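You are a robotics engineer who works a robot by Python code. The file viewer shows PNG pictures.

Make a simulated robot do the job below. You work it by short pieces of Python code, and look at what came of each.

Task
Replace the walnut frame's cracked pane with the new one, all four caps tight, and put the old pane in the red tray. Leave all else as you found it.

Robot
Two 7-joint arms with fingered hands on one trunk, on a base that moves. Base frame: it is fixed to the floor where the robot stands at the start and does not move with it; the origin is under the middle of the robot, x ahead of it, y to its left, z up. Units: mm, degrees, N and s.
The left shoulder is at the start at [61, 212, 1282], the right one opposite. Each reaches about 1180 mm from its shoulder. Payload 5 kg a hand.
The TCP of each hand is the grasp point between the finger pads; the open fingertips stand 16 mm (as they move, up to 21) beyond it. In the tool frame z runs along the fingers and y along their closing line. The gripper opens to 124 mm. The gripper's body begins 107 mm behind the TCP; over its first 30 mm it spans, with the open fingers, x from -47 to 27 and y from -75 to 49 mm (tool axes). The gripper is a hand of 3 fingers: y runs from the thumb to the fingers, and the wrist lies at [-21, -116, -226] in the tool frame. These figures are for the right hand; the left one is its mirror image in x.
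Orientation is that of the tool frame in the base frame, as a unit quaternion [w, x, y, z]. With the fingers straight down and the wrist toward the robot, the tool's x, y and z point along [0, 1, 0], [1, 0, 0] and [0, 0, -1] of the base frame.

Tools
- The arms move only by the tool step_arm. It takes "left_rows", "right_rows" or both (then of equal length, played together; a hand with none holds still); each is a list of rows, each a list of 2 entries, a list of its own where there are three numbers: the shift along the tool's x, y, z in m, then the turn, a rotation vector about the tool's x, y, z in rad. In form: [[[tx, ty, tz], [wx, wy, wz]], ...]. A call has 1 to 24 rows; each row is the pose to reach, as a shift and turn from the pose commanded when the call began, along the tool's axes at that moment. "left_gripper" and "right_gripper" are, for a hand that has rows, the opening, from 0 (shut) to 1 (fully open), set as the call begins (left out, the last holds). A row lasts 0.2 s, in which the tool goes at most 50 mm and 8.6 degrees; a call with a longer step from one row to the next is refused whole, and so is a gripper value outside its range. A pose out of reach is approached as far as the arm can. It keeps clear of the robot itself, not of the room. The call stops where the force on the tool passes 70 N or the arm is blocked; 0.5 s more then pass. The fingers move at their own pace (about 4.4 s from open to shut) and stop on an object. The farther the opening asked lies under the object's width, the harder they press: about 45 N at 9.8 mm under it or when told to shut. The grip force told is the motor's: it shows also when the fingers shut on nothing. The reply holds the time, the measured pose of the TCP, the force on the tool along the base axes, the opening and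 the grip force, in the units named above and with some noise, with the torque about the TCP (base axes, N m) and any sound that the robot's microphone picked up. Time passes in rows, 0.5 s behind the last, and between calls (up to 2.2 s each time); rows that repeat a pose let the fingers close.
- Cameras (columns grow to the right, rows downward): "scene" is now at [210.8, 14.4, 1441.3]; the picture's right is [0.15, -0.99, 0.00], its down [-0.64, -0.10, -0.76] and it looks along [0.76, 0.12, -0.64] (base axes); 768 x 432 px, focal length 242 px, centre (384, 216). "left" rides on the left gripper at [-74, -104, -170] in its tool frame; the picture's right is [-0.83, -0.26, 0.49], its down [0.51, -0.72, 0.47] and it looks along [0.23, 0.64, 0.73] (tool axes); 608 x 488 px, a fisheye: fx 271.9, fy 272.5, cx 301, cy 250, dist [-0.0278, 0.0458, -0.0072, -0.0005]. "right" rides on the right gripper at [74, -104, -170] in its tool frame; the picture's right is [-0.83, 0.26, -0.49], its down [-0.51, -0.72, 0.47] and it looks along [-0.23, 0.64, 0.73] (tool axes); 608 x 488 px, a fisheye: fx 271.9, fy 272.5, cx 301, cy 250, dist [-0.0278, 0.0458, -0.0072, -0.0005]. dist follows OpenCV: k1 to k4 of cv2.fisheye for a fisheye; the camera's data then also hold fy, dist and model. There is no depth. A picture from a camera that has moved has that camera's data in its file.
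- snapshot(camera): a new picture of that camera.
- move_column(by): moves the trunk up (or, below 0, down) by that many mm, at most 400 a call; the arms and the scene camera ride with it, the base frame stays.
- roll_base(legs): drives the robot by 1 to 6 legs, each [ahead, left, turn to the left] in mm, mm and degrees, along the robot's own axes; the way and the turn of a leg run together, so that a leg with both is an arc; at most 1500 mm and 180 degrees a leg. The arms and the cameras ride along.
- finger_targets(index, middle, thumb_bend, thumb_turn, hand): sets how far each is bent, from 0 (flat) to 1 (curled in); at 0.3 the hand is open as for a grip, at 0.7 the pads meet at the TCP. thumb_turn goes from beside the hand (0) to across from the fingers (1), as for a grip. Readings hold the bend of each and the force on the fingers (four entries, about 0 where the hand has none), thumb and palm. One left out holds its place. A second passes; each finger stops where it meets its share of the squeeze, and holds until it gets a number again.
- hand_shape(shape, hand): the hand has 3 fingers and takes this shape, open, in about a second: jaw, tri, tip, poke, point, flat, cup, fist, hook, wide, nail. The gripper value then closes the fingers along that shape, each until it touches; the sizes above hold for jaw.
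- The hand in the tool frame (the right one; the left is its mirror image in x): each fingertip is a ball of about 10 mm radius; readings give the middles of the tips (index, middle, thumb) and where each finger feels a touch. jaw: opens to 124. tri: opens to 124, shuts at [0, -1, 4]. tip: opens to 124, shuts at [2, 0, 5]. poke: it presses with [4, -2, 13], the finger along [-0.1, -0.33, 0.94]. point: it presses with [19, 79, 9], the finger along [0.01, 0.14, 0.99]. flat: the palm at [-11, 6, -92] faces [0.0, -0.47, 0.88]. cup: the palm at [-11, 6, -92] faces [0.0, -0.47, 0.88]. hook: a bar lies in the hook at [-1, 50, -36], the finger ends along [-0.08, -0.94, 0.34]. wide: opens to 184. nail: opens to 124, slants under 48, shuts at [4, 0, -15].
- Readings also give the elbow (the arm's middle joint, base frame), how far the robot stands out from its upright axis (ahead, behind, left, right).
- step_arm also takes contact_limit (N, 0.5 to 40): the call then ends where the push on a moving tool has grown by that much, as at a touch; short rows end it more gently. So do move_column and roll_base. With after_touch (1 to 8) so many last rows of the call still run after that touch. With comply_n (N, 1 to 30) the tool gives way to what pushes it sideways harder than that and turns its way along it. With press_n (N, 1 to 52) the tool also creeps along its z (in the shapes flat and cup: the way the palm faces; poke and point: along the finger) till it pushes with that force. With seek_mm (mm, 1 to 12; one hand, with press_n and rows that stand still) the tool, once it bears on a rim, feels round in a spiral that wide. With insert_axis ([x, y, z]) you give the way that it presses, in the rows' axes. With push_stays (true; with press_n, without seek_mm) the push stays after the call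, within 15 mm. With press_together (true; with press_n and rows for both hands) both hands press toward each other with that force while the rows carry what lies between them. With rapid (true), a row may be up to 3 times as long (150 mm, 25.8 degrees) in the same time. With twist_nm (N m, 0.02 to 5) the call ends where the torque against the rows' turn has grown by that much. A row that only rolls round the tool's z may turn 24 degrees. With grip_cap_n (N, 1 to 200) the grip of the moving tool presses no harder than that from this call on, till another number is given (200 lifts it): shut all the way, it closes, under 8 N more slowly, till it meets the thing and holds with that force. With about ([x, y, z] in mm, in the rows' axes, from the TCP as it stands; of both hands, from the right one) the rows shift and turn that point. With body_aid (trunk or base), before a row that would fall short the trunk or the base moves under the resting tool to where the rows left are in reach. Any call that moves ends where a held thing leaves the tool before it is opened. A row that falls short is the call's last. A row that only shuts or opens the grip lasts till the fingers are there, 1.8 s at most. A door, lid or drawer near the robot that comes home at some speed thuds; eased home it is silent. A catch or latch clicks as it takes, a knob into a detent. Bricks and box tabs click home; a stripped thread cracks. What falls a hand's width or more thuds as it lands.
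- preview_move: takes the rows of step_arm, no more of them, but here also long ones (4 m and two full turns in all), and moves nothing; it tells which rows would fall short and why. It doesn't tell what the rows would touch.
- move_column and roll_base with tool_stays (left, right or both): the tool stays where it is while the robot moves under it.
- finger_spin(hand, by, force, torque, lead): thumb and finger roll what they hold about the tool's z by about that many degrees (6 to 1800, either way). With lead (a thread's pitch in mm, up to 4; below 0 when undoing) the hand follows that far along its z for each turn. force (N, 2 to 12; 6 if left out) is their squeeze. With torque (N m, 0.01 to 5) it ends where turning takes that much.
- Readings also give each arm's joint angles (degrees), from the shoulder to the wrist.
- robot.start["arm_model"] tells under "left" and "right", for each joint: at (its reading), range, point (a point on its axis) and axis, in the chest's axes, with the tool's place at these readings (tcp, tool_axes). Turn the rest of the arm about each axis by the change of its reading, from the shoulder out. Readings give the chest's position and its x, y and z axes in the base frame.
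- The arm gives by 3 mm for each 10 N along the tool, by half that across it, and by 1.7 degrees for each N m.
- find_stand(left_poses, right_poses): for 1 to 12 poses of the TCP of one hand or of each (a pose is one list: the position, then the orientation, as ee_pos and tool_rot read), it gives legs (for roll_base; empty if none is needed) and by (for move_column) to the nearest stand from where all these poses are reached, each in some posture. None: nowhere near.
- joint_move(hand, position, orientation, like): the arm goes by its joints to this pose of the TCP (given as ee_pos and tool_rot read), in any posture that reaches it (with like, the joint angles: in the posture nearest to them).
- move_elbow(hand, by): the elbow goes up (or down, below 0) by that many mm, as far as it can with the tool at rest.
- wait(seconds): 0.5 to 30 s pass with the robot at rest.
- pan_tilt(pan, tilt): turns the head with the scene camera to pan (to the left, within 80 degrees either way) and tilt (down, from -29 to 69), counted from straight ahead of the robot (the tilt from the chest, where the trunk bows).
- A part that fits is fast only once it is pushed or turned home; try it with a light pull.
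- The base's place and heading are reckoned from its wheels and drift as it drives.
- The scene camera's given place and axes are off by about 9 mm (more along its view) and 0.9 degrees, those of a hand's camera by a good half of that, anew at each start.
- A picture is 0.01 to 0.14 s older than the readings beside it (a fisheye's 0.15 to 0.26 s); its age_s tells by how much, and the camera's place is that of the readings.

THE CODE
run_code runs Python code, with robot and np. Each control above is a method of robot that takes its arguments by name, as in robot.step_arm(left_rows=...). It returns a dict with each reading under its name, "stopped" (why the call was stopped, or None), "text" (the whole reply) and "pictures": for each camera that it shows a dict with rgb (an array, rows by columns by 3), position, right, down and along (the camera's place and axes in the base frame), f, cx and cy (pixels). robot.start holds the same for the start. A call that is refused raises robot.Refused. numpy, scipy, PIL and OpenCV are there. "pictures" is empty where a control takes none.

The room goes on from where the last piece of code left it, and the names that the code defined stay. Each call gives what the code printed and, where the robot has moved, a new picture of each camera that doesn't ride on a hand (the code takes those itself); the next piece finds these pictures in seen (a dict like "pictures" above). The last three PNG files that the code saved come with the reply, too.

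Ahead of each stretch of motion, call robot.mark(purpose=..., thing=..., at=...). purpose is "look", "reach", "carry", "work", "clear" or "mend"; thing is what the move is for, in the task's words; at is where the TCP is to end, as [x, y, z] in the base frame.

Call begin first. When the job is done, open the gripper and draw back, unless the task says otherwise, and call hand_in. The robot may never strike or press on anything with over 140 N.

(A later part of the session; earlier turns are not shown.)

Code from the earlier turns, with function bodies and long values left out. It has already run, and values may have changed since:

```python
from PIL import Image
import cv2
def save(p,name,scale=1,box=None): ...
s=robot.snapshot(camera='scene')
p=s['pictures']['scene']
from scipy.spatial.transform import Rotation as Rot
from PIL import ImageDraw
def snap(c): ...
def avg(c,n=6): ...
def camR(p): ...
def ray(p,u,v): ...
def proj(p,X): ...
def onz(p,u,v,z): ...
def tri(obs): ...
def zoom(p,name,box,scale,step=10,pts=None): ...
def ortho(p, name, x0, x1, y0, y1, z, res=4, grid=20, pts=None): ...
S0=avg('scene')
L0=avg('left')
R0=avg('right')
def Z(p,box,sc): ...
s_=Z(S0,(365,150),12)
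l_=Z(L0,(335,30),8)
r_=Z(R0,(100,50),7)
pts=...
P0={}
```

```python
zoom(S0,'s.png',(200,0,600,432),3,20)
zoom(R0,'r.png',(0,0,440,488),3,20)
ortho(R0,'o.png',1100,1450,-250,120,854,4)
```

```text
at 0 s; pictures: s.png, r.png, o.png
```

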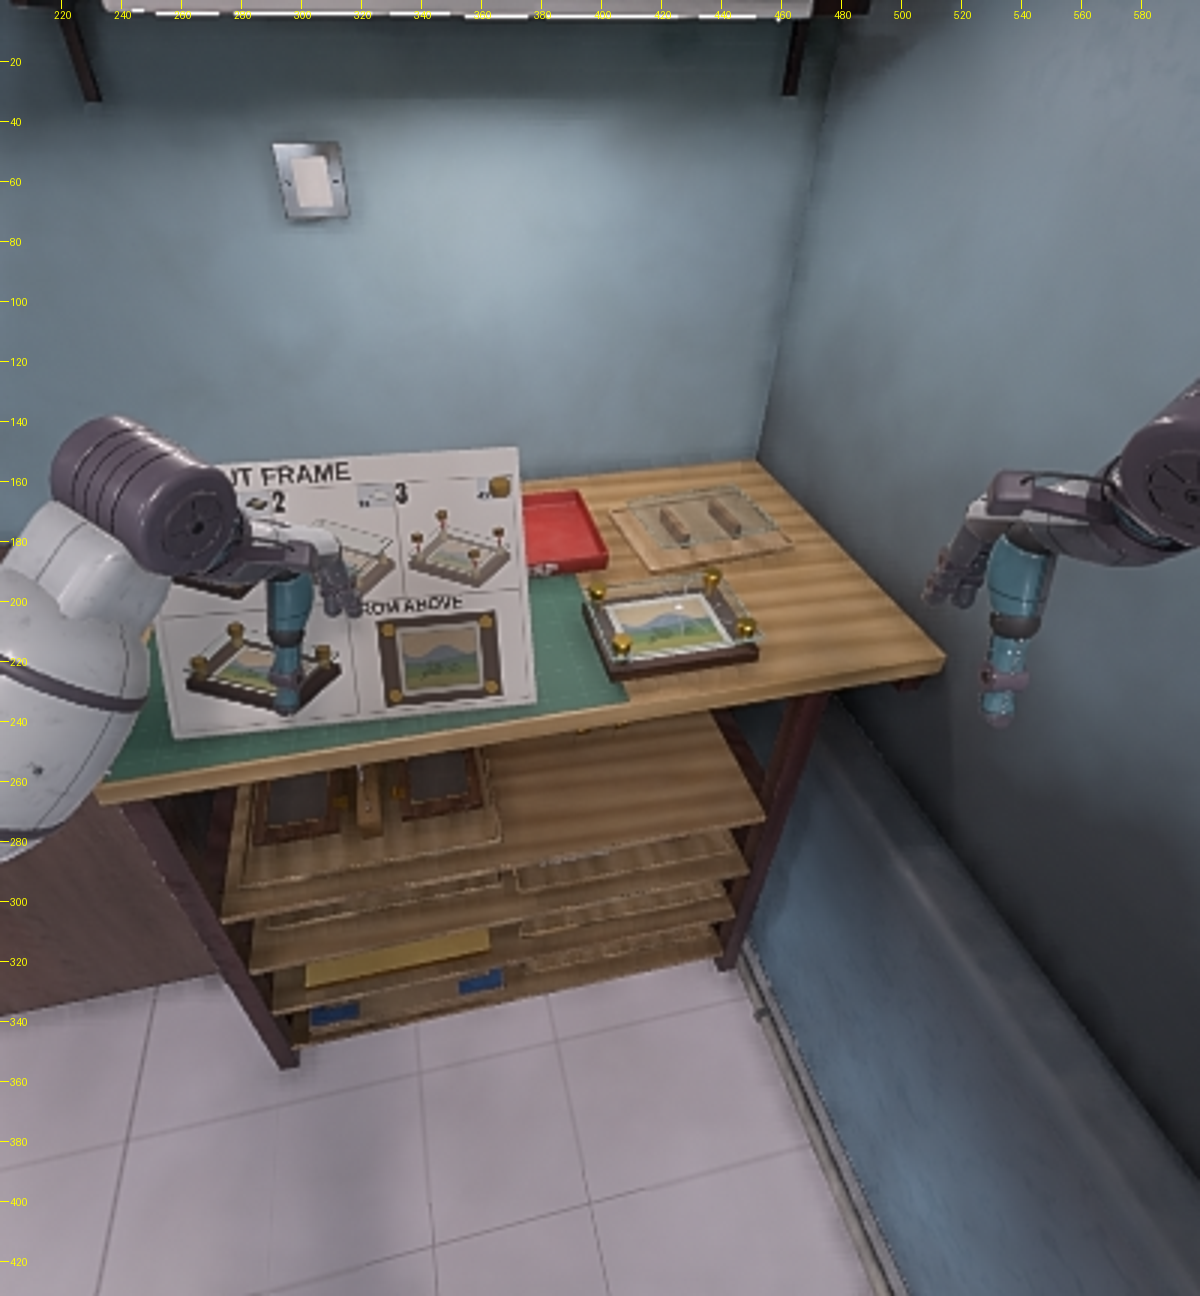

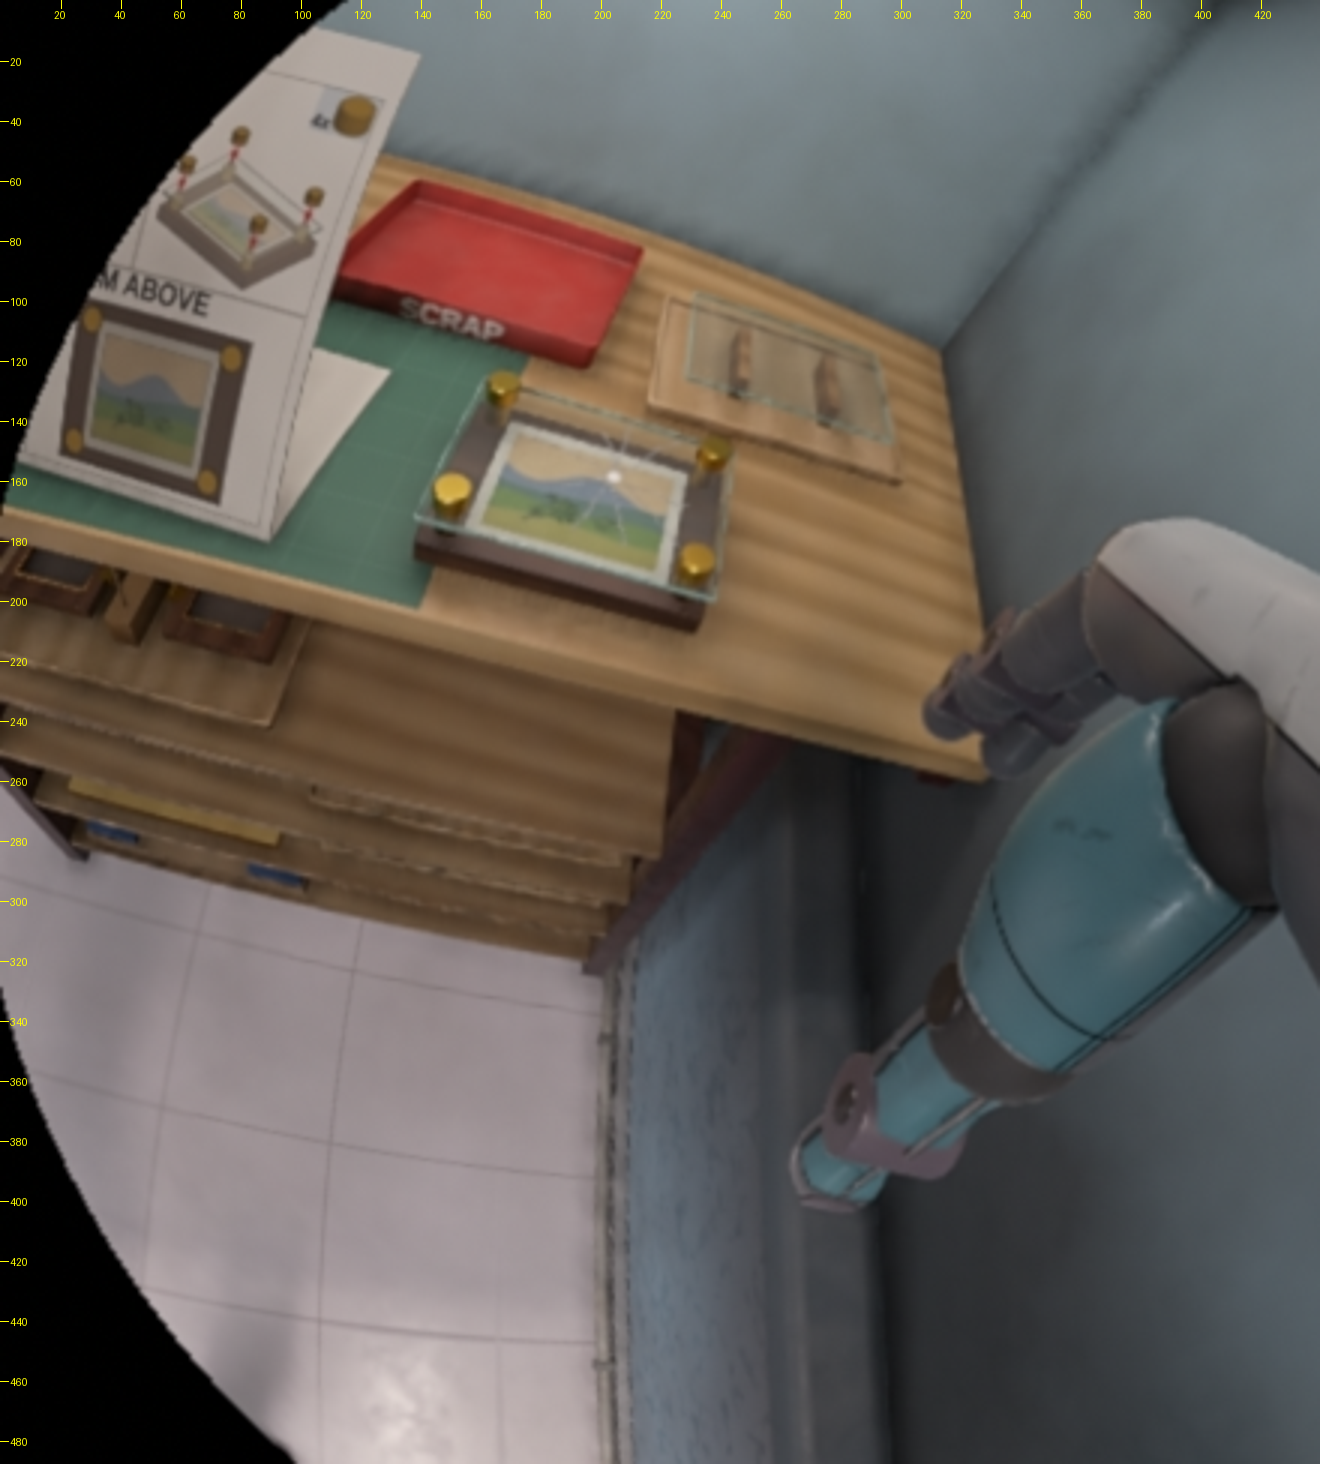

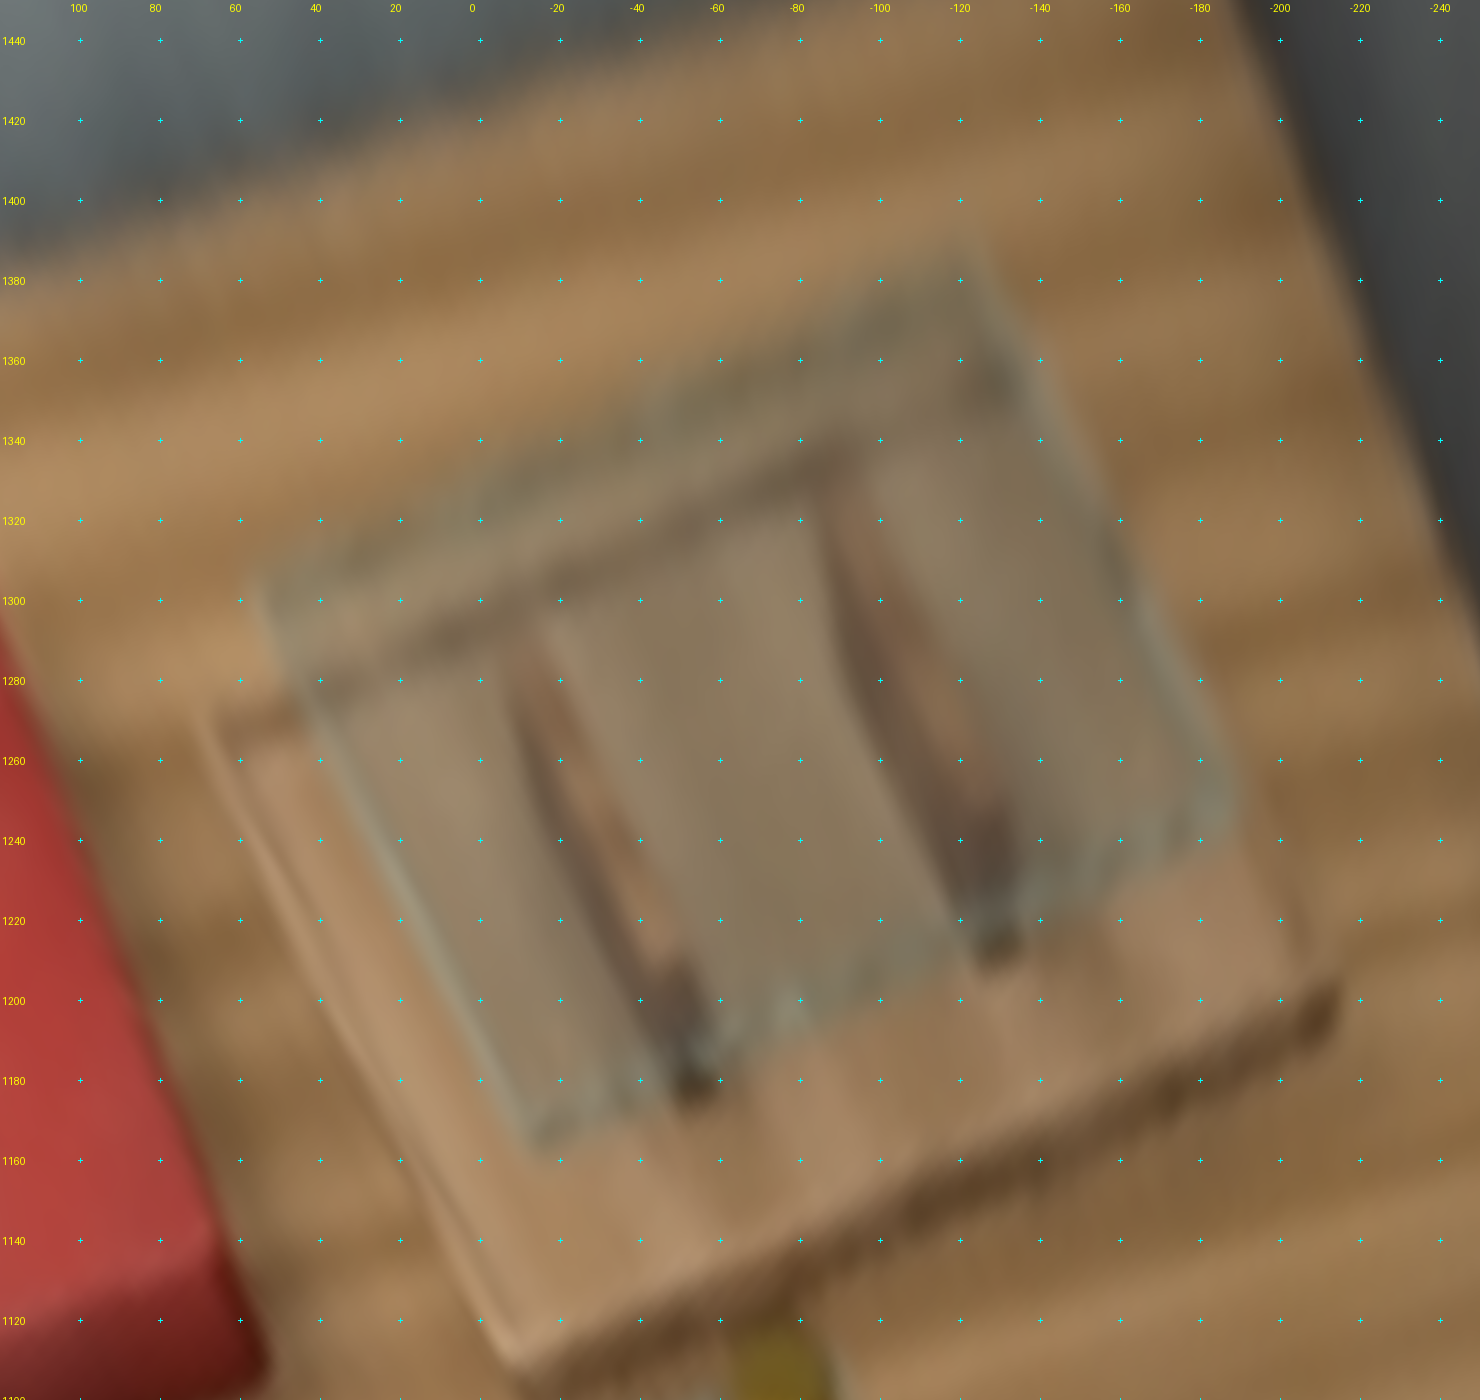

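```python
s2=Z(S0,(200,0),3); r2=Z(R0,(0,0),3); l2=Z(L0,(120,30),4)
pts2={'cardTR':[s2(518,447),r2(420,54),l2(716,30)],
'cardBR':[s2(537,703),r2(271,541),l2(1274,683)],
'cardBL':[s2(174,739),l2(486,1459)],
'legR':[s2(733,970),r2(604,975)],
'legL':[s2(299,1066),r2(88,860)],
'tabNR':[s2(945,655),(L0,544,57)],
'switch':[s2(311,182),(L0,97,66)],
'c1':[s2(487,622),r2(232,358),l2(1017,558)],
'c2':[s2(491,687),r2(206,482),l2(1152,732)],
'c3':[s2(389,630),r2(93,319),l2(775,803)],
'c4':[s2(395,697),r2(74,440),l2(932,966)],
}
for k,o in pts2.items():
    X,e=tri(o); P0[k]=X; print(k,X,e)
print('cardbase',onz(*r2(391,371),824))
print('trayFL',onz(*r2(417,181),845),'trayFR',onz(*r2(643,248),845),'NR',onz(*r2(596,346),847))
print('tabNL',onz(*s2(97,787),824))
print('wall floor',onz(*s2(735,965),0),onz(*s2(875,1295),0),onz(*r2(598,1100),0),onz(*r2(598,1460),0))
print('wall corner',onz(*s2(757,460),822))
print('backedge',onz(*r2(390,152),820),onz(*r2(940,350),820))
for x,y in [(92,100),(790,95),(110,10),(810,15)]:
    o,d=ray(*s2(x,y)); print(d, o+d*1100, o+d*1300)
```

```text
cardTR [ 984.76  171.84 1083.55] [array([ 0.6, -0.5]), array([-1.1,  0.8]), array([-0.8,  0.4])]
cardBR [836.69 125.66 825.46] [array([ 1.3, -0.9]), array([-1.4,  1.2]), array([-1.7,  1.7])]
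cardBL [708.03 526.07 824.64] [array([1.4, 0.8]), array([-3.2,  0.5])]
legR [ 987.57 -241.55  -42.81] [array([-0.7, -0.5]), array([0.5, 0.9])]
legL [669.2  567.74 -18.67] [array([-0.7, -0.8]), array([0.5, 1.2])]
tabNR [1018.1  -390.22  816.29] [array([ 0.1, -1. ]), array([0.8, 1.4])]
switch [1314.26  519.55 1291.63] [array([-0.5,  0.1]), array([ 0.5, -0.6])]
c1 [871.07 191.67 914.45] [array([ 0.9, -0.6]), array([-1.2,  1.3]), array([-1.8,  0.7])]
c2 [831.3  180.45 848.26] [array([ 1.3, -0.7]), array([-1.3,  1.2]), array([-2.1,  1.4])]
c3 [837.84 300.49 913.97] [array([ 1.1, -0.3]), array([-1.2,  1.9]), array([-3.6, -0.2])]
c4 [798.27 288.54 847.19] [array([ 1.5, -0.7]), array([-1.4,  2.2]), array([-3.7,  0.8])]
cardbase [1024.02  185.06  824.  ]
trayFL [1258.45  387.    845.  ] trayFR [1346.34  145.77  845.  ] NR [1149.64   70.41  847.  ]
tabNL [633.49 577.05 824.  ]
wall floor [ 973.64 -242.42    0.  ] [ 489.86 -430.68    0.  ] [ 794.95 -307.66    0.  ] [ 284.64 -501.33    0.  ]
wall corner [1555.69 -175.58  822.  ]
backedge [1332.19  500.45  820.  ] [1566.14 -175.46  820.  ]
[ 0.81  0.58 -0.05] [1104.08  654.24 1390.72] [1266.5   770.57 1381.52]
[ 0.99 -0.1  -0.05] [1303.88  -97.53 1391.04] [1502.63 -117.88 1381.9 ]
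[0.84 0.55 0.02] [1129.59  618.72 1463.97] [1296.65  728.59 1468.09]
[ 0.99 -0.11  0.02] [1304.1  -104.68 1461.26] [1502.89 -126.33 1464.89]
at 0 s; pictures: none, as the robot has not moved
```

```python
st=dict(robot.start)
def Rq(q): return Rot.from_quat([q[1],q[2],q[3],q[0]]).as_matrix()
def qR(R):
    q=Rot.from_matrix(R).as_quat(); return [float(q[3]),float(q[0]),float(q[1]),float(q[2])]
def Rz(d): return Rot.from_euler('z',d,degrees=True).as_matrix()
def Rx(d): return Rot.from_euler('x',d,degrees=True).as_matrix()
def Ry(d): return Rot.from_euler('y',d,degrees=True).as_matrix()
DOWN=np.array([[0,1,0],[1,0,0],[0,0,-1.]]).T
def down(yaw): return Rz(yaw)@DOWN
TH=21.3; RT=Rz(TH)
def ab(X): return RT.T@np.asarray(X,float)
def xy(A): return RT@np.asarray(A,float)
for k,v in P0.items(): print(k,ab(v).round(0))
def rel(p0,R0_,p,R): return [list(map(float,R0_.T@(np.array(p)-p0)/1000)),list(map(float,Rot.from_matrix(R0_.T@R).as_rotvec()))]
p0=np.array(st['right_ee_pos']);Rr=Rq(st['right_tool_rot'])
print(robot.preview_move(right_rows=[rel(p0,Rr,[966,-120,920],down(21))]))
poses=[list(p)+qR(down(y)) for p,y in [([908,31,872],21),([966,-120,872],21),([1278,-66,840],27),([1203,229,820],25)]]
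print(robot.find_stand(right_poses=poses))
print([m for m in dir(robot) if not m.startswith('_')])
```

```text
capNL [ 857. -300.  878.]
capNR [ 857. -463.  878.]
capFL [ 972. -300.  876.]
capFR [ 970. -463.  878.]
paneNL [ 839. -283.  864.]
paneNR [ 840. -482.  865.]
spot [ 923. -398.  865.]
frNLbot [ 841. -285.  825.]
frNRbot [ 840. -481.  825.]
newNL [1081. -432.  854.]
newNR [1103. -633.  852.]
newFL [1228. -418.  855.]
newFR [1253. -620.  851.]
boardNL [1061. -410.  833.]
matN [ 805. -298.  823.]
tableFR [1411. -739.  814.]
trayNR [1095. -351.  849.]
trayFR [1310. -354.  842.]
cardTR [ 980. -198. 1084.]
cardBR [ 825. -187.  825.]
cardBL [851. 233. 825.]
legR [ 832. -584.  -43.]
legL [830. 286. -19.]
tabNR [ 807. -733.  816.]
switch [1413.    7. 1292.]
c1 [ 881. -138.  914.]
c2 [ 840. -134.  848.]
c3 [890. -24. 914.]
c4 [849. -21. 847.]
{'stopped': None, 'text': 'every row is in reach\nright fingertips at the last pose, as now bent (base frame): [[1029.0, -87.0, 915.0], [1039.0, -109.0, 914.0], [899.0, -146.0, 917.0]]', 'every row is in reach': '', 'right fingertips at the last pose, as now bent (base frame)': [[1029.0, -87.0, 915.0], [1039.0, -109.0, 914.0], [899.0, -146.0, 917.0]], 'pictures': {}}
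{'stopped': None, 'text': 'legs: [[375.0, 75.0, 0.0]]\nby: -100.0', 'legs': [[375.0, 75.0, 0.0]], 'by': -100.0, 'pictures': {}}
['Refused', 'start']
at 0 s; pictures: scene
```

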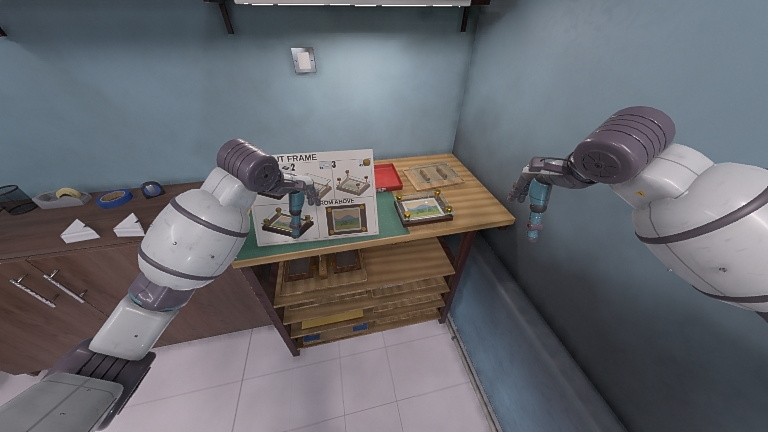

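```python
from scipy.optimize import least_squares
AM=robot.start['arm_model']
def fk(h,q,chp,chR):
    m=AM[h]; pts=np.array(m['point'],float); ax=np.array(m['axis'],float)
    R=np.eye(3); t=np.zeros(3); out=[]
    for i in range(7):
        out.append(R@pts[i]+t)
        Ri=Rot.from_rotvec(ax[i]/np.linalg.norm(ax[i])*np.radians(q[i]-m['at'][i])).as_matrix()
        t=R@(pts[i]-Ri@pts[i])+t; R=R@Ri
    tcp=R@np.array(m['tcp'])+t; Rt=R@np.array(m['tool_axes']).T
    return chR@tcp+chp, chR@Rt, np.array(out)@chR.T+chp
def chest(s): return np.array(s['chest position']),np.array(s['chest axes']).T
print(fk('right',st['right_joint angles'],*chest(st)))
def ik(h,p,R,chp,chR,q0,ez=None,w=0.02):
    rg=np.array(AM[h]['range'])
    def f(q):
        t,Rt,o=fk(h,q,chp,chR)
        r=[t-p,300*Rot.from_matrix(R.T@Rt).as_rotvec(),w*(q-q0)]
        if ez is not None: r.append([.3*(o[3,2]-ez)])
        return np.concatenate(r)
    s=least_squares(f,np.clip(q0,rg[:,0]+.1,rg[:,1]-.1),bounds=(rg[:,0],rg[:,1]))
    return s.x,np.linalg.norm(s.fun[:6]),fk(h,s.x,chp,chR)[2]
# wall corner
A=[];bb=[]
for p,u,v in [s2(800,225),s2(820,125),r2(1090,180),r2(1180,75),(L0,355,12),(L0,362,28)]:
    o,d=ray(p,u,v); n=np.array([-d[1],d[0]]);n/=np.linalg.norm(n); A.append(n);bb.append(n@o[:2])
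    oa,da=ab(o),ab(d); print((oa+da*(1418-oa[0])/da[0]).round())
def stand(a,b,h):
    cp,cR=chest(robot.start); return xy([a,b,0])+Rz(h)@cp, Rz(h)@cR
T={'NL':([857,-300,872],21),'NR':([857,-463,872],21),'FR':([970,-463,872],21),'park':([860,-540,832],21),'new':([1167,-526,840],27),'tray':([1204,-235,815],28)}
for sa in [(0,0,0),(330,0,0),(330,0,21),(380,60,5),(380,100,0)]:
    print('stand',sa)
    for k,(A_,yw) in T.items():
        q,e,o=ik('right',xy(A_),down(yw),*stand(*sa),np.array(st['right_joint angles']))
        print('  ',k,q.round(),round(e,1),'elbow',ab(o[3]).round(),'wrist',ab(o[5]).round())
```

```text
(array([ 704.01, -252.28, 1070.88]), array([[-0.,  1.,  0.],
       [ 1.,  0.,  0.],
       [ 0.,  0., -1.]]), array([[  60.08, -128.6 , 1281.92],
       [  60.08, -212.3 , 1281.92],
       [ 129.18, -326.38, 1228.87],
       [ 321.87, -578.15, 1115.09],
       [ 427.59, -493.14, 1168.55],
       [ 587.99, -273.83, 1296.27],
       [ 621.19, -273.79, 1252.43]]))
[1418. -742. 1212.]
[1418. -744. 1342.]
[1418. -765. 1102.]
[1418. -769. 1266.]
[1418. -737.  952.]
[1418. -733.  886.]
stand (0, 0, 0)
   NL [  81.   16.  -57.   71. -141.   65. -155.] 0.0 elbow [ 323. -461. 1051.] wrist [ 741. -321. 1097.]
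   NR [  83.   22.  -52.   62. -132.   60. -172.] 0.0 elbow [ 299. -506. 1069.] wrist [ 741. -484. 1097.]
   FR [ 105.   10. -102.   33.  -90.   37. -172.] 27.9 elbow [ 399. -437. 1202.] wrist [ 828. -463. 1096.]
   park [ 104.   26. -104.   51.  -91.   33. -172.] 5.5 elbow [ 322. -546. 1201.] wrist [ 740. -556. 1057.]
   new [ 102.    2. -109.   18.  -90.   21. -172.] 198.6 elbow [ 421. -374. 1178.] wrist [ 842. -449. 1062.]
   tray [  99.  -14. -105.   11.  -91.   22. -172.] 188.6 elbow [ 443. -241. 1161.] wrist [ 870. -245. 1046.]
stand (330, 0, 0)
   NL [  61.   45.  -55.  126. -148.   77. -135.] 0.0 elbow [ 410. -602. 1011.] wrist [ 741. -321. 1097.]
   NR [  59.   58.  -47.  118. -134.   62. -150.] 0.0 elbow [ 331. -651. 1073.] wrist [ 741. -484. 1097.]
   FR [  67.   46.  -49.  102. -134.   65. -156.] 0.0 elbow [ 435. -616. 1042.] wrist [ 854. -484. 1097.]
   park [  57.   61.  -47.  108. -128.   54. -159.] 0.0 elbow [ 312. -656. 1081.] wrist [ 744. -561. 1057.]
   new [ 107.   30. -108.   59.  -90.   31. -172.] 12.7 elbow [ 632. -569. 1222.] wrist [1046. -547. 1065.]
   tray [  80.    9.  -60.   63. -141.   58. -162.] 0.0 elbow [ 672. -412. 1035.] wrist [1091. -270. 1040.]
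stand (330, 0, 21)
   NL [  49.   75.  -50.  136. -150.   66. -114.] 0.0 elbow [ 473. -668. 1157.] wrist [ 741. -321. 1097.]
   NR [  59.   94.  -64.  126. -140.   40. -121.] 0.0 elbow [ 400. -692. 1289.] wrist [ 741. -484. 1097.]
   FR [  55.   79.  -48.  113. -130.   49. -137.] 0.0 elbow [ 468. -678. 1194.] wrist [ 854. -484. 1097.]
   park [  57.   95.  -68.  117. -136.   29. -128.] 0.0 elbow [ 394. -692. 1295.] wrist [ 744. -561. 1057.]
   new [  80.   60.  -66.   74. -109.   44. -172.] 0.1 elbow [ 621. -610. 1146.] wrist [1054. -559. 1065.]
   tray [  71.   37.  -51.   81. -141.   61. -151.] 0.0 elbow [ 700. -476. 1029.] wrist [1091. -270. 1040.]
stand (380, 60, 5)
   NL [  53.   63.  -49.  133. -145.   67. -133.] 0.0 elbow [ 395. -597. 1083.] wrist [ 741. -321. 1097.]
   NR [  54.   78.  -50.  121. -128.   47. -147.] 0.0 elbow [ 331. -628. 1184.] wrist [ 741. -484. 1097.]
   FR [  59.   61.  -44.  107. -127.   58. -157.] 0.0 elbow [ 426. -598. 1091.] wrist [ 854. -484. 1097.]
   park [  53.   78.  -51.  110. -121.   39. -158.] 0.0 elbow [ 325. -628. 1186.] wrist [ 744. -561. 1057.]
   new [ 109.   44. -112.   69.  -90.   28. -172.] 14.5 elbow [ 641. -560. 1243.] wrist [1046. -544. 1065.]
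   tray [  75.   25.  -56.   78. -139.   60. -159.] 0.0 elbow [ 678. -428. 1019.] wrist [1091. -270. 1040.]
stand (380, 100, 0)
   NL [  55.   60.  -49.  128. -140.   66. -140.] 0.0 elbow [ 363. -551. 1071.] wrist [ 741. -321. 1097.]
   NR [  55.   70.  -46.  114. -123.   51. -159.] 0.0 elbow [ 309. -575. 1138.] wrist [ 741. -484. 1097.]
   FR [  63.   55.  -44.  101. -125.   60. -165.] 0.0 elbow [ 416. -546. 1069.] wrist [ 854. -484. 1097.]
   park [  53.   70.  -44.  103. -115.   45. -171.] 0.0 elbow [ 307. -572. 1130.] wrist [ 744. -561. 1057.]
   new [ 110.   38. -114.   64.  -90.   27. -172.] 34.8 elbow [ 630. -513. 1243.] wrist [1036. -523. 1064.]
   tray [  77.   20.  -57.   72. -137.   59. -166.] 0.0 elbow [ 664. -386. 1024.] wrist [1091. -270. 1040.]
at 0 s; pictures: none, as the robot has not moved
```

```python
def rightmost(sh,wr,L1=479.3,L2=443.):
    d=np.linalg.norm(wr-sh); u=(wr-sh)/d; x=(d*d+L1*L1-L2*L2)/(2*d); r=np.sqrt(max(L1*L1-x*x,0))
    return sh[1]+x*u[1]-r*np.sqrt(1-u[1]**2), d
m=AM['right'];pp=np.array(m['point']);print(np.linalg.norm(pp[3]-pp[1]),np.linalg.norm(pp[5]-pp[3]))
WR=np.array([-21,-116,-226.])
def tool(yaw,roll=0,pitch=0): return Rz(yaw)@Rx(roll)@Ry(pitch)@DOWN
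for sa in [(280,40,21),(320,40,21),(360,40,21),(400,40,21),(330,30,30)]:
    cp,cR=stand(*sa); sh=ab(cR@pp[1]+cp); shl=ab(cR@np.array(AM['left']['point'][1])+cp)
    print('stand',sa,'sh',sh.round(),'left d',np.linalg.norm(shl-[665,100,1210]).round())
    print('   ',[(k,np.round(rightmost(sh,ab(xy(A_)+down(yw)@WR)))) for k,(A_,yw) in T.items()])
    for roll in (0,-5):
        best=None
        for yw in np.arange(12,36,1.):
            q,e,o=ik('right',xy([1167,-526,845]),tool(yw,roll),cp,cR,np.array([80,60,-66,74,-109,44,-165.]),w=0.002)
            if e<0.3: best=(yw,q.round(),ab(o[3]).round())
        print('    roll',roll,best)
# cabinet
print(tri([(S0,130,226),(L0,111,427)]),tri([(S0,78,232),(L0,92,449)]))
```

```text
479.8046581683009 443.00642207534645
stand (280, 40, 21) sh [ 339. -173. 1282.] left d 364.0
    [('NL', array([-634.,  466.])), ('NR', array([-651.,  540.])), ('FR', array([-634.,  629.])), ('park', array([-651.,  604.])), ('new', array([-543.,  840.])), ('tray', array([-455.,  796.]))]
    roll 0 (np.float64(21.0), array([  94.,   55.,  -85.,   60.,  -99.,   38., -172.]), array([ 623., -547., 1186.]))
    roll -5 (np.float64(25.0), array([ 107.,   54., -108.,   62.,  -92.,   31., -172.]), array([ 640., -543., 1236.]))
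stand (320, 40, 21) sh [ 379. -173. 1282.] left d 329.0
    [('NL', array([-641.,  432.])), ('NR', array([-652.,  511.])), ('FR', array([-642.,  597.])), ('park', array([-652.,  578.])), ('new', array([-572.,  807.])), ('tray', array([-484.,  758.]))]
    roll 0 (np.float64(24.0), array([  95.,   61.,  -88.,   68.,  -98.,   37., -172.]), array([ 629., -574., 1198.]))
    roll -5 (np.float64(28.0), array([ 105.,   60., -104.,   70.,  -97.,   32., -172.]), array([ 641., -572., 1233.]))
stand (360, 40, 21) sh [ 419. -173. 1282.] left d 296.0
    [('NL', array([-647.,  399.])), ('NR', array([-650.,  484.])), ('FR', array([-648.,  565.])), ('park', array([-650.,  553.])), ('new', array([-594.,  773.])), ('tray', array([-509.,  721.]))]
    roll 0 (np.float64(26.0), array([  88.,   65.,  -79.,   76., -102.,   38., -172.]), array([ 628., -594., 1188.]))
    roll -5 (np.float64(31.0), array([ 115.,   63., -121.,   77.,  -93.,   26., -172.]), array([ 660., -587., 1272.]))
stand (400, 40, 21) sh [ 459. -173. 1282.] left d 264.0
    [('NL', array([-650.,  368.])), ('NR', array([-646.,  458.])), ('FR', array([-651.,  535.])), ('park', array([-646.,  531.])), ('new', array([-611.,  741.])), ('tray', array([-531.,  684.]))]
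    roll 0 (np.float64(29.0), array([ 113.,   69., -116.,   82.,  -91.,   27., -172.]), array([ 659., -608., 1264.]))
    roll -5 (np.float64(33.0), array([ 112.,   69., -114.,   83.,  -98.,   28., -172.]), array([ 658., -609., 1261.]))
stand (330, 30, 30) sh [ 422. -171. 1282.] left d 349.0
    [('NL', array([-645.,  398.])), ('NR', array([-648.,  483.])), ('FR', array([-647.,  564.])), ('park', array([-648.,  553.])), ('new', array([-593.,  772.])), ('tray', array([-509.,  719.]))]
    roll 0 (np.float64(26.0), array([  75.,   74.,  -67.,   76., -102.,   38., -172.]), array([ 629., -594., 1191.]))
    roll -5 (np.float64(31.0), array([ 119.,   72., -125.,   77.,  -92.,   25., -172.]), array([ 663., -585., 1278.]))
(array([ 725.87, 1057.38,  815.26]), [array([1.6, 3.1]), array([-4., -2.])]) (array([ 666.55, 1209.65,  818.71]), [array([1.6, 3.1]), array([-3.4, -1.8])])
at 0 s; pictures: none, as the robot has not moved
```

```python
from scipy.spatial.transform import Slerp
from scipy.interpolate import PchipInterpolator
def upd(r,show=True,h='right'):
    st.update({k:v for k,v in r.items() if k not in('pictures',)})
    if show:
        R=Rq(st[h+'_tool_rot']); e=Rot.from_matrix(R@DOWN.T).as_euler('ZXY',degrees=True)
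        print('stopped:',r.get('stopped'),'| t',st['t'],'| ab',ab(st[h+'_ee_pos']).round(1),'ypr',e.round(1),'F',st[h+'_contact_force'],'T',st[h+'_torque'],'w',st[h+'_gripper_width'],'g',st[h+'_grasp_force'],'ff',st[h+'_finger forces'])
        print('   tips',st[h+'_fingertips'],'q',st[h+'_joint angles'],'elbow',ab(st[h+'_elbow']).round())
        ex={k:v for k,v in r.items() if k not in robot.start}
        if ex: print('   extra',ex)
    return r
def pose(h='right'): return np.array(st[h+'_ee_pos'],float),Rq(st[h+'_tool_rot'])
def plan(wps,h='right',v=160,w=30,blend=0,nmin=2,start=None):
    p0,R0_=start if start is not None else pose(h)
    Ps=[p0]+[np.array(p,float) for p,_ in wps]; Rs=[R0_]+[R for _,R in wps]
    ts=[0]
    for i in range(1,len(Ps)):
        ts.append(ts[-1]+max(np.linalg.norm(Ps[i]-Ps[i-1])/v,np.degrees(Rot.from_matrix(Rs[i-1].T@Rs[i]).magnitude())/w,1e-3))
    ts=np.array(ts); n=max(nmin,int(np.ceil(ts[-1]*1.3/0.2)))
    u=np.arange(1,n+1)/n; a=0.25
    s=np.where(u<a,u*u/(2*a*(1-a)),np.where(u>1-a,1-(1-u)**2/(2*a*(1-a)),(u-a/2)/(1-a)))*ts[-1]
    s=np.clip(s,0,ts[-1])
    PA=np.array([ab(p) for p in Ps])
    P=PchipInterpolator(ts,PA)(s)@RT.T; RR=Slerp(ts,Rot.from_matrix(np.array(Rs)))(s).as_matrix()
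    return [rel(p0,R0_,P[i],RR[i]) for i in range(n)]
def go(wps,h='right',grip=None,v=160,w=30,hold=0,nmin=2,start=None,**kw):
    rows=plan(wps,h,v,w,nmin=nmin,start=start); rows+= [rows[-1]]*hold
    assert len(rows)<=24,len(rows)
    a={h+'_rows':rows}
    if grip is not None: a[h+'_gripper']=float(grip)
    return upd(robot.step_arm(**a,**kw),h=h)
VIEWS={'R0':(R0,dict(robot.start))}
def view(name,c='right',n=6):
    p=avg(c,n); VIEWS[name]=(p,dict(st)); return p
tgt=xy([857,-450,990])
robot.mark(purpose='reach',thing='near right cap of the walnut frame',at=list(map(float,tgt)))
upd(robot.hand_shape(shape='tip',hand='right'))
r=go([(tgt,down(10))],grip=46/124,v=170)
print(r['text']); print(r['pictures'].keys())
R1=view('R1'); save(R1,'r.png',2)
```

```text
stopped: None | t 0.9 | ab [ 565.3 -490.4 1071.9] ypr [-0.  -0.1 -0.1] F [1.3, -0.2, 0.1] T [-0.01, 0.02, -0.01] w 119.0 g 0.1 ff [0.0, 0.0, 0.0, 0.0, 0.0, 0.0]
   tips [[0.8, 67.1, 3.7], [-12.8, -4.2, -50.4], [0.4, -72.0, 1.7]] q [75.7, 52.6, -40.9, 118.7, -131.1, 91.0, -133.1] elbow [  90. -655. 1116.]
stopped: None | t 3.7 | ab [ 855.9 -450.4  990.3] ypr [10.2  0.   0.3] F [0.5, 0.0, 1.1] T [-0.01, -0.02, 0.03] w 46.6 g 0.1 ff [0.0, 0.1, 0.0, 0.0, 0.0, 0.0]
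   tips [[1.1, 32.2, 5.5], [-12.8, -4.0, -56.8], [-0.6, -34.1, 2.7]] q [88.6, 22.6, -51.9, 69.6, -137.2, 72.2, -155.2] elbow [ 313. -519. 1113.]
   extra {"right joints allow a turn about the tool's z of": [100.0, -10.0]}
t: 3.7
left_ee_pos: [708.3, 316.9, 984.5]
left_tool_rot: [0.001, 0.707, 0.707, 0.0]
left_contact_force: [1.4, 0.6, 0.1]
left_torque: [-0.01, 0.02, -0.01]
left_gripper_width: 123.7
left_grasp_force: 0.1
left_shape: jaw
left_bend: [0.3, 0.3, 0.3, 0.97]
left_finger forces: [0.0, 0.0, 0.0, 0.0, 0.0, 0.0]
left_fingertips: [[-9.3, 70.4, 4.1], [15.5, 70.9, 5.0], [0.3, -71.5, 2.4]]
left_joint angles: [50.8, 39.0, -12.4, 115.6, 34.9, -93.8, 25.0]
left_elbow: [264.8, 507.0, 968.8]
right_ee_pos: [961.0, -108.7, 990.3]
right_tool_rot: [-0.002, 0.641, 0.767, -0.002]
right_contact_force: [0.5, 0.0, 1.1]
right_torque: [-0.01, -0.02, 0.03]
right_gripper_width: 46.6
right_grasp_force: 0.1
right_shape: tip
right_bend: [0.54, 0.93, 0.55, 1.0]
right_finger forces: [0.0, 0.1, 0.0, 0.0, 0.0, 0.0]
right_fingertips: [[1.1, 32.2, 5.5], [-12.8, -4.0, -56.8], [-0.6, -34.1, 2.7]]
right_joint angles: [88.6, 22.6, -51.9, 69.6, -137.2, 72.2, -155.2]
right_elbow: [479.9, -369.5, 1113.1]
right joints allow a turn about the tool's z of: [100.0, -10.0]
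trunk travel left (down, up): [-473.0, 91.0]
robot x, y, heading: [-4.4, -3.6, -0.4]
stands out: [1023.0, 260.0, 600.0, 467.0]
chest position: [41.7, -0.6, 1289.6]
chest axes: [[0.9189, -0.0001, -0.3946], [0.0, 1.0, 0.0], [0.3946, 0.0, 0.9189]]
head pan, tilt: [8.7, 40.1]
dict_keys([])
at 4 s; pictures: scene, r.png
```

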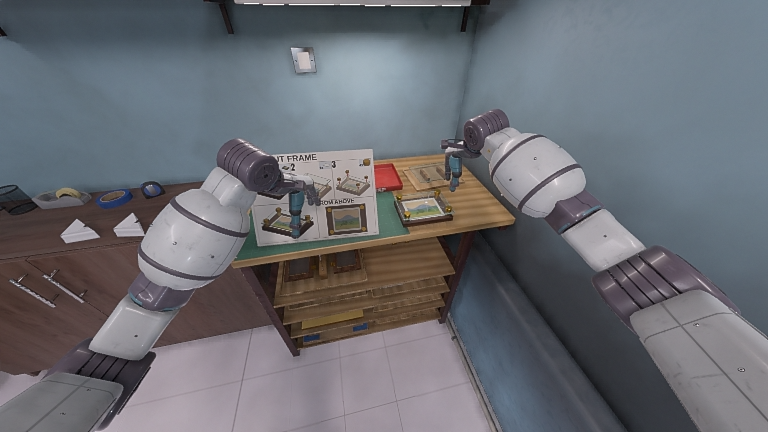

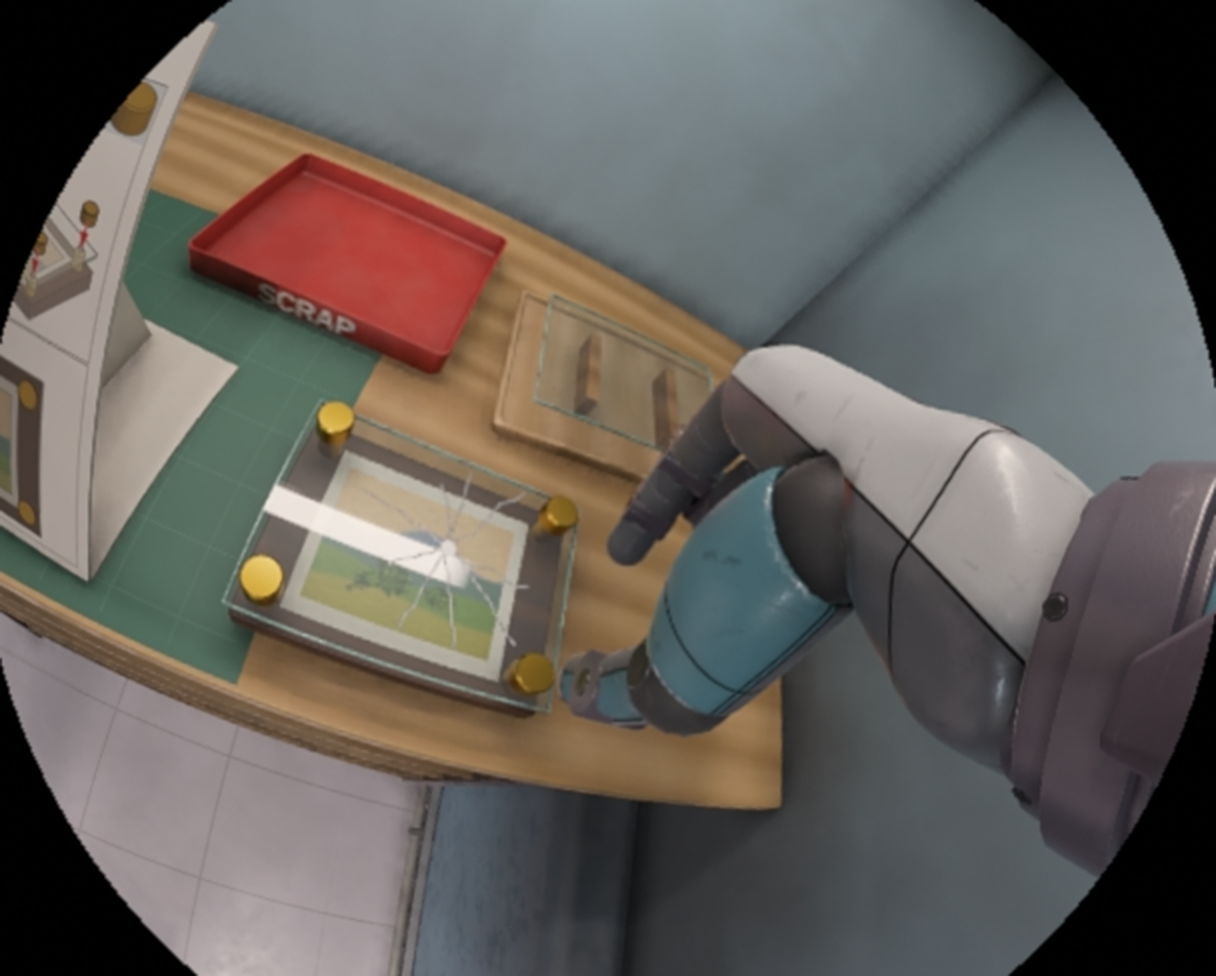

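```python
R1=view('R1',n=12)
zoom(R1,'a.png',(235,135,375,250),10)
zoom(R1,'b.png',(105,190,345,375),6,pts=[pose()[0]+pose()[1]@np.array(t) for t in st['right_fingertips']]+[P0[k] for k in ['capNL','capNR','capFL','capFR','paneNL','paneNR','spot','matN']])
zoom(R1,'c.png',(85,65,265,195),7)
S1=view('S1','scene');L1=view('L1','left')
```

```text
at 4 s; pictures: a.png, b.png, c.png
```

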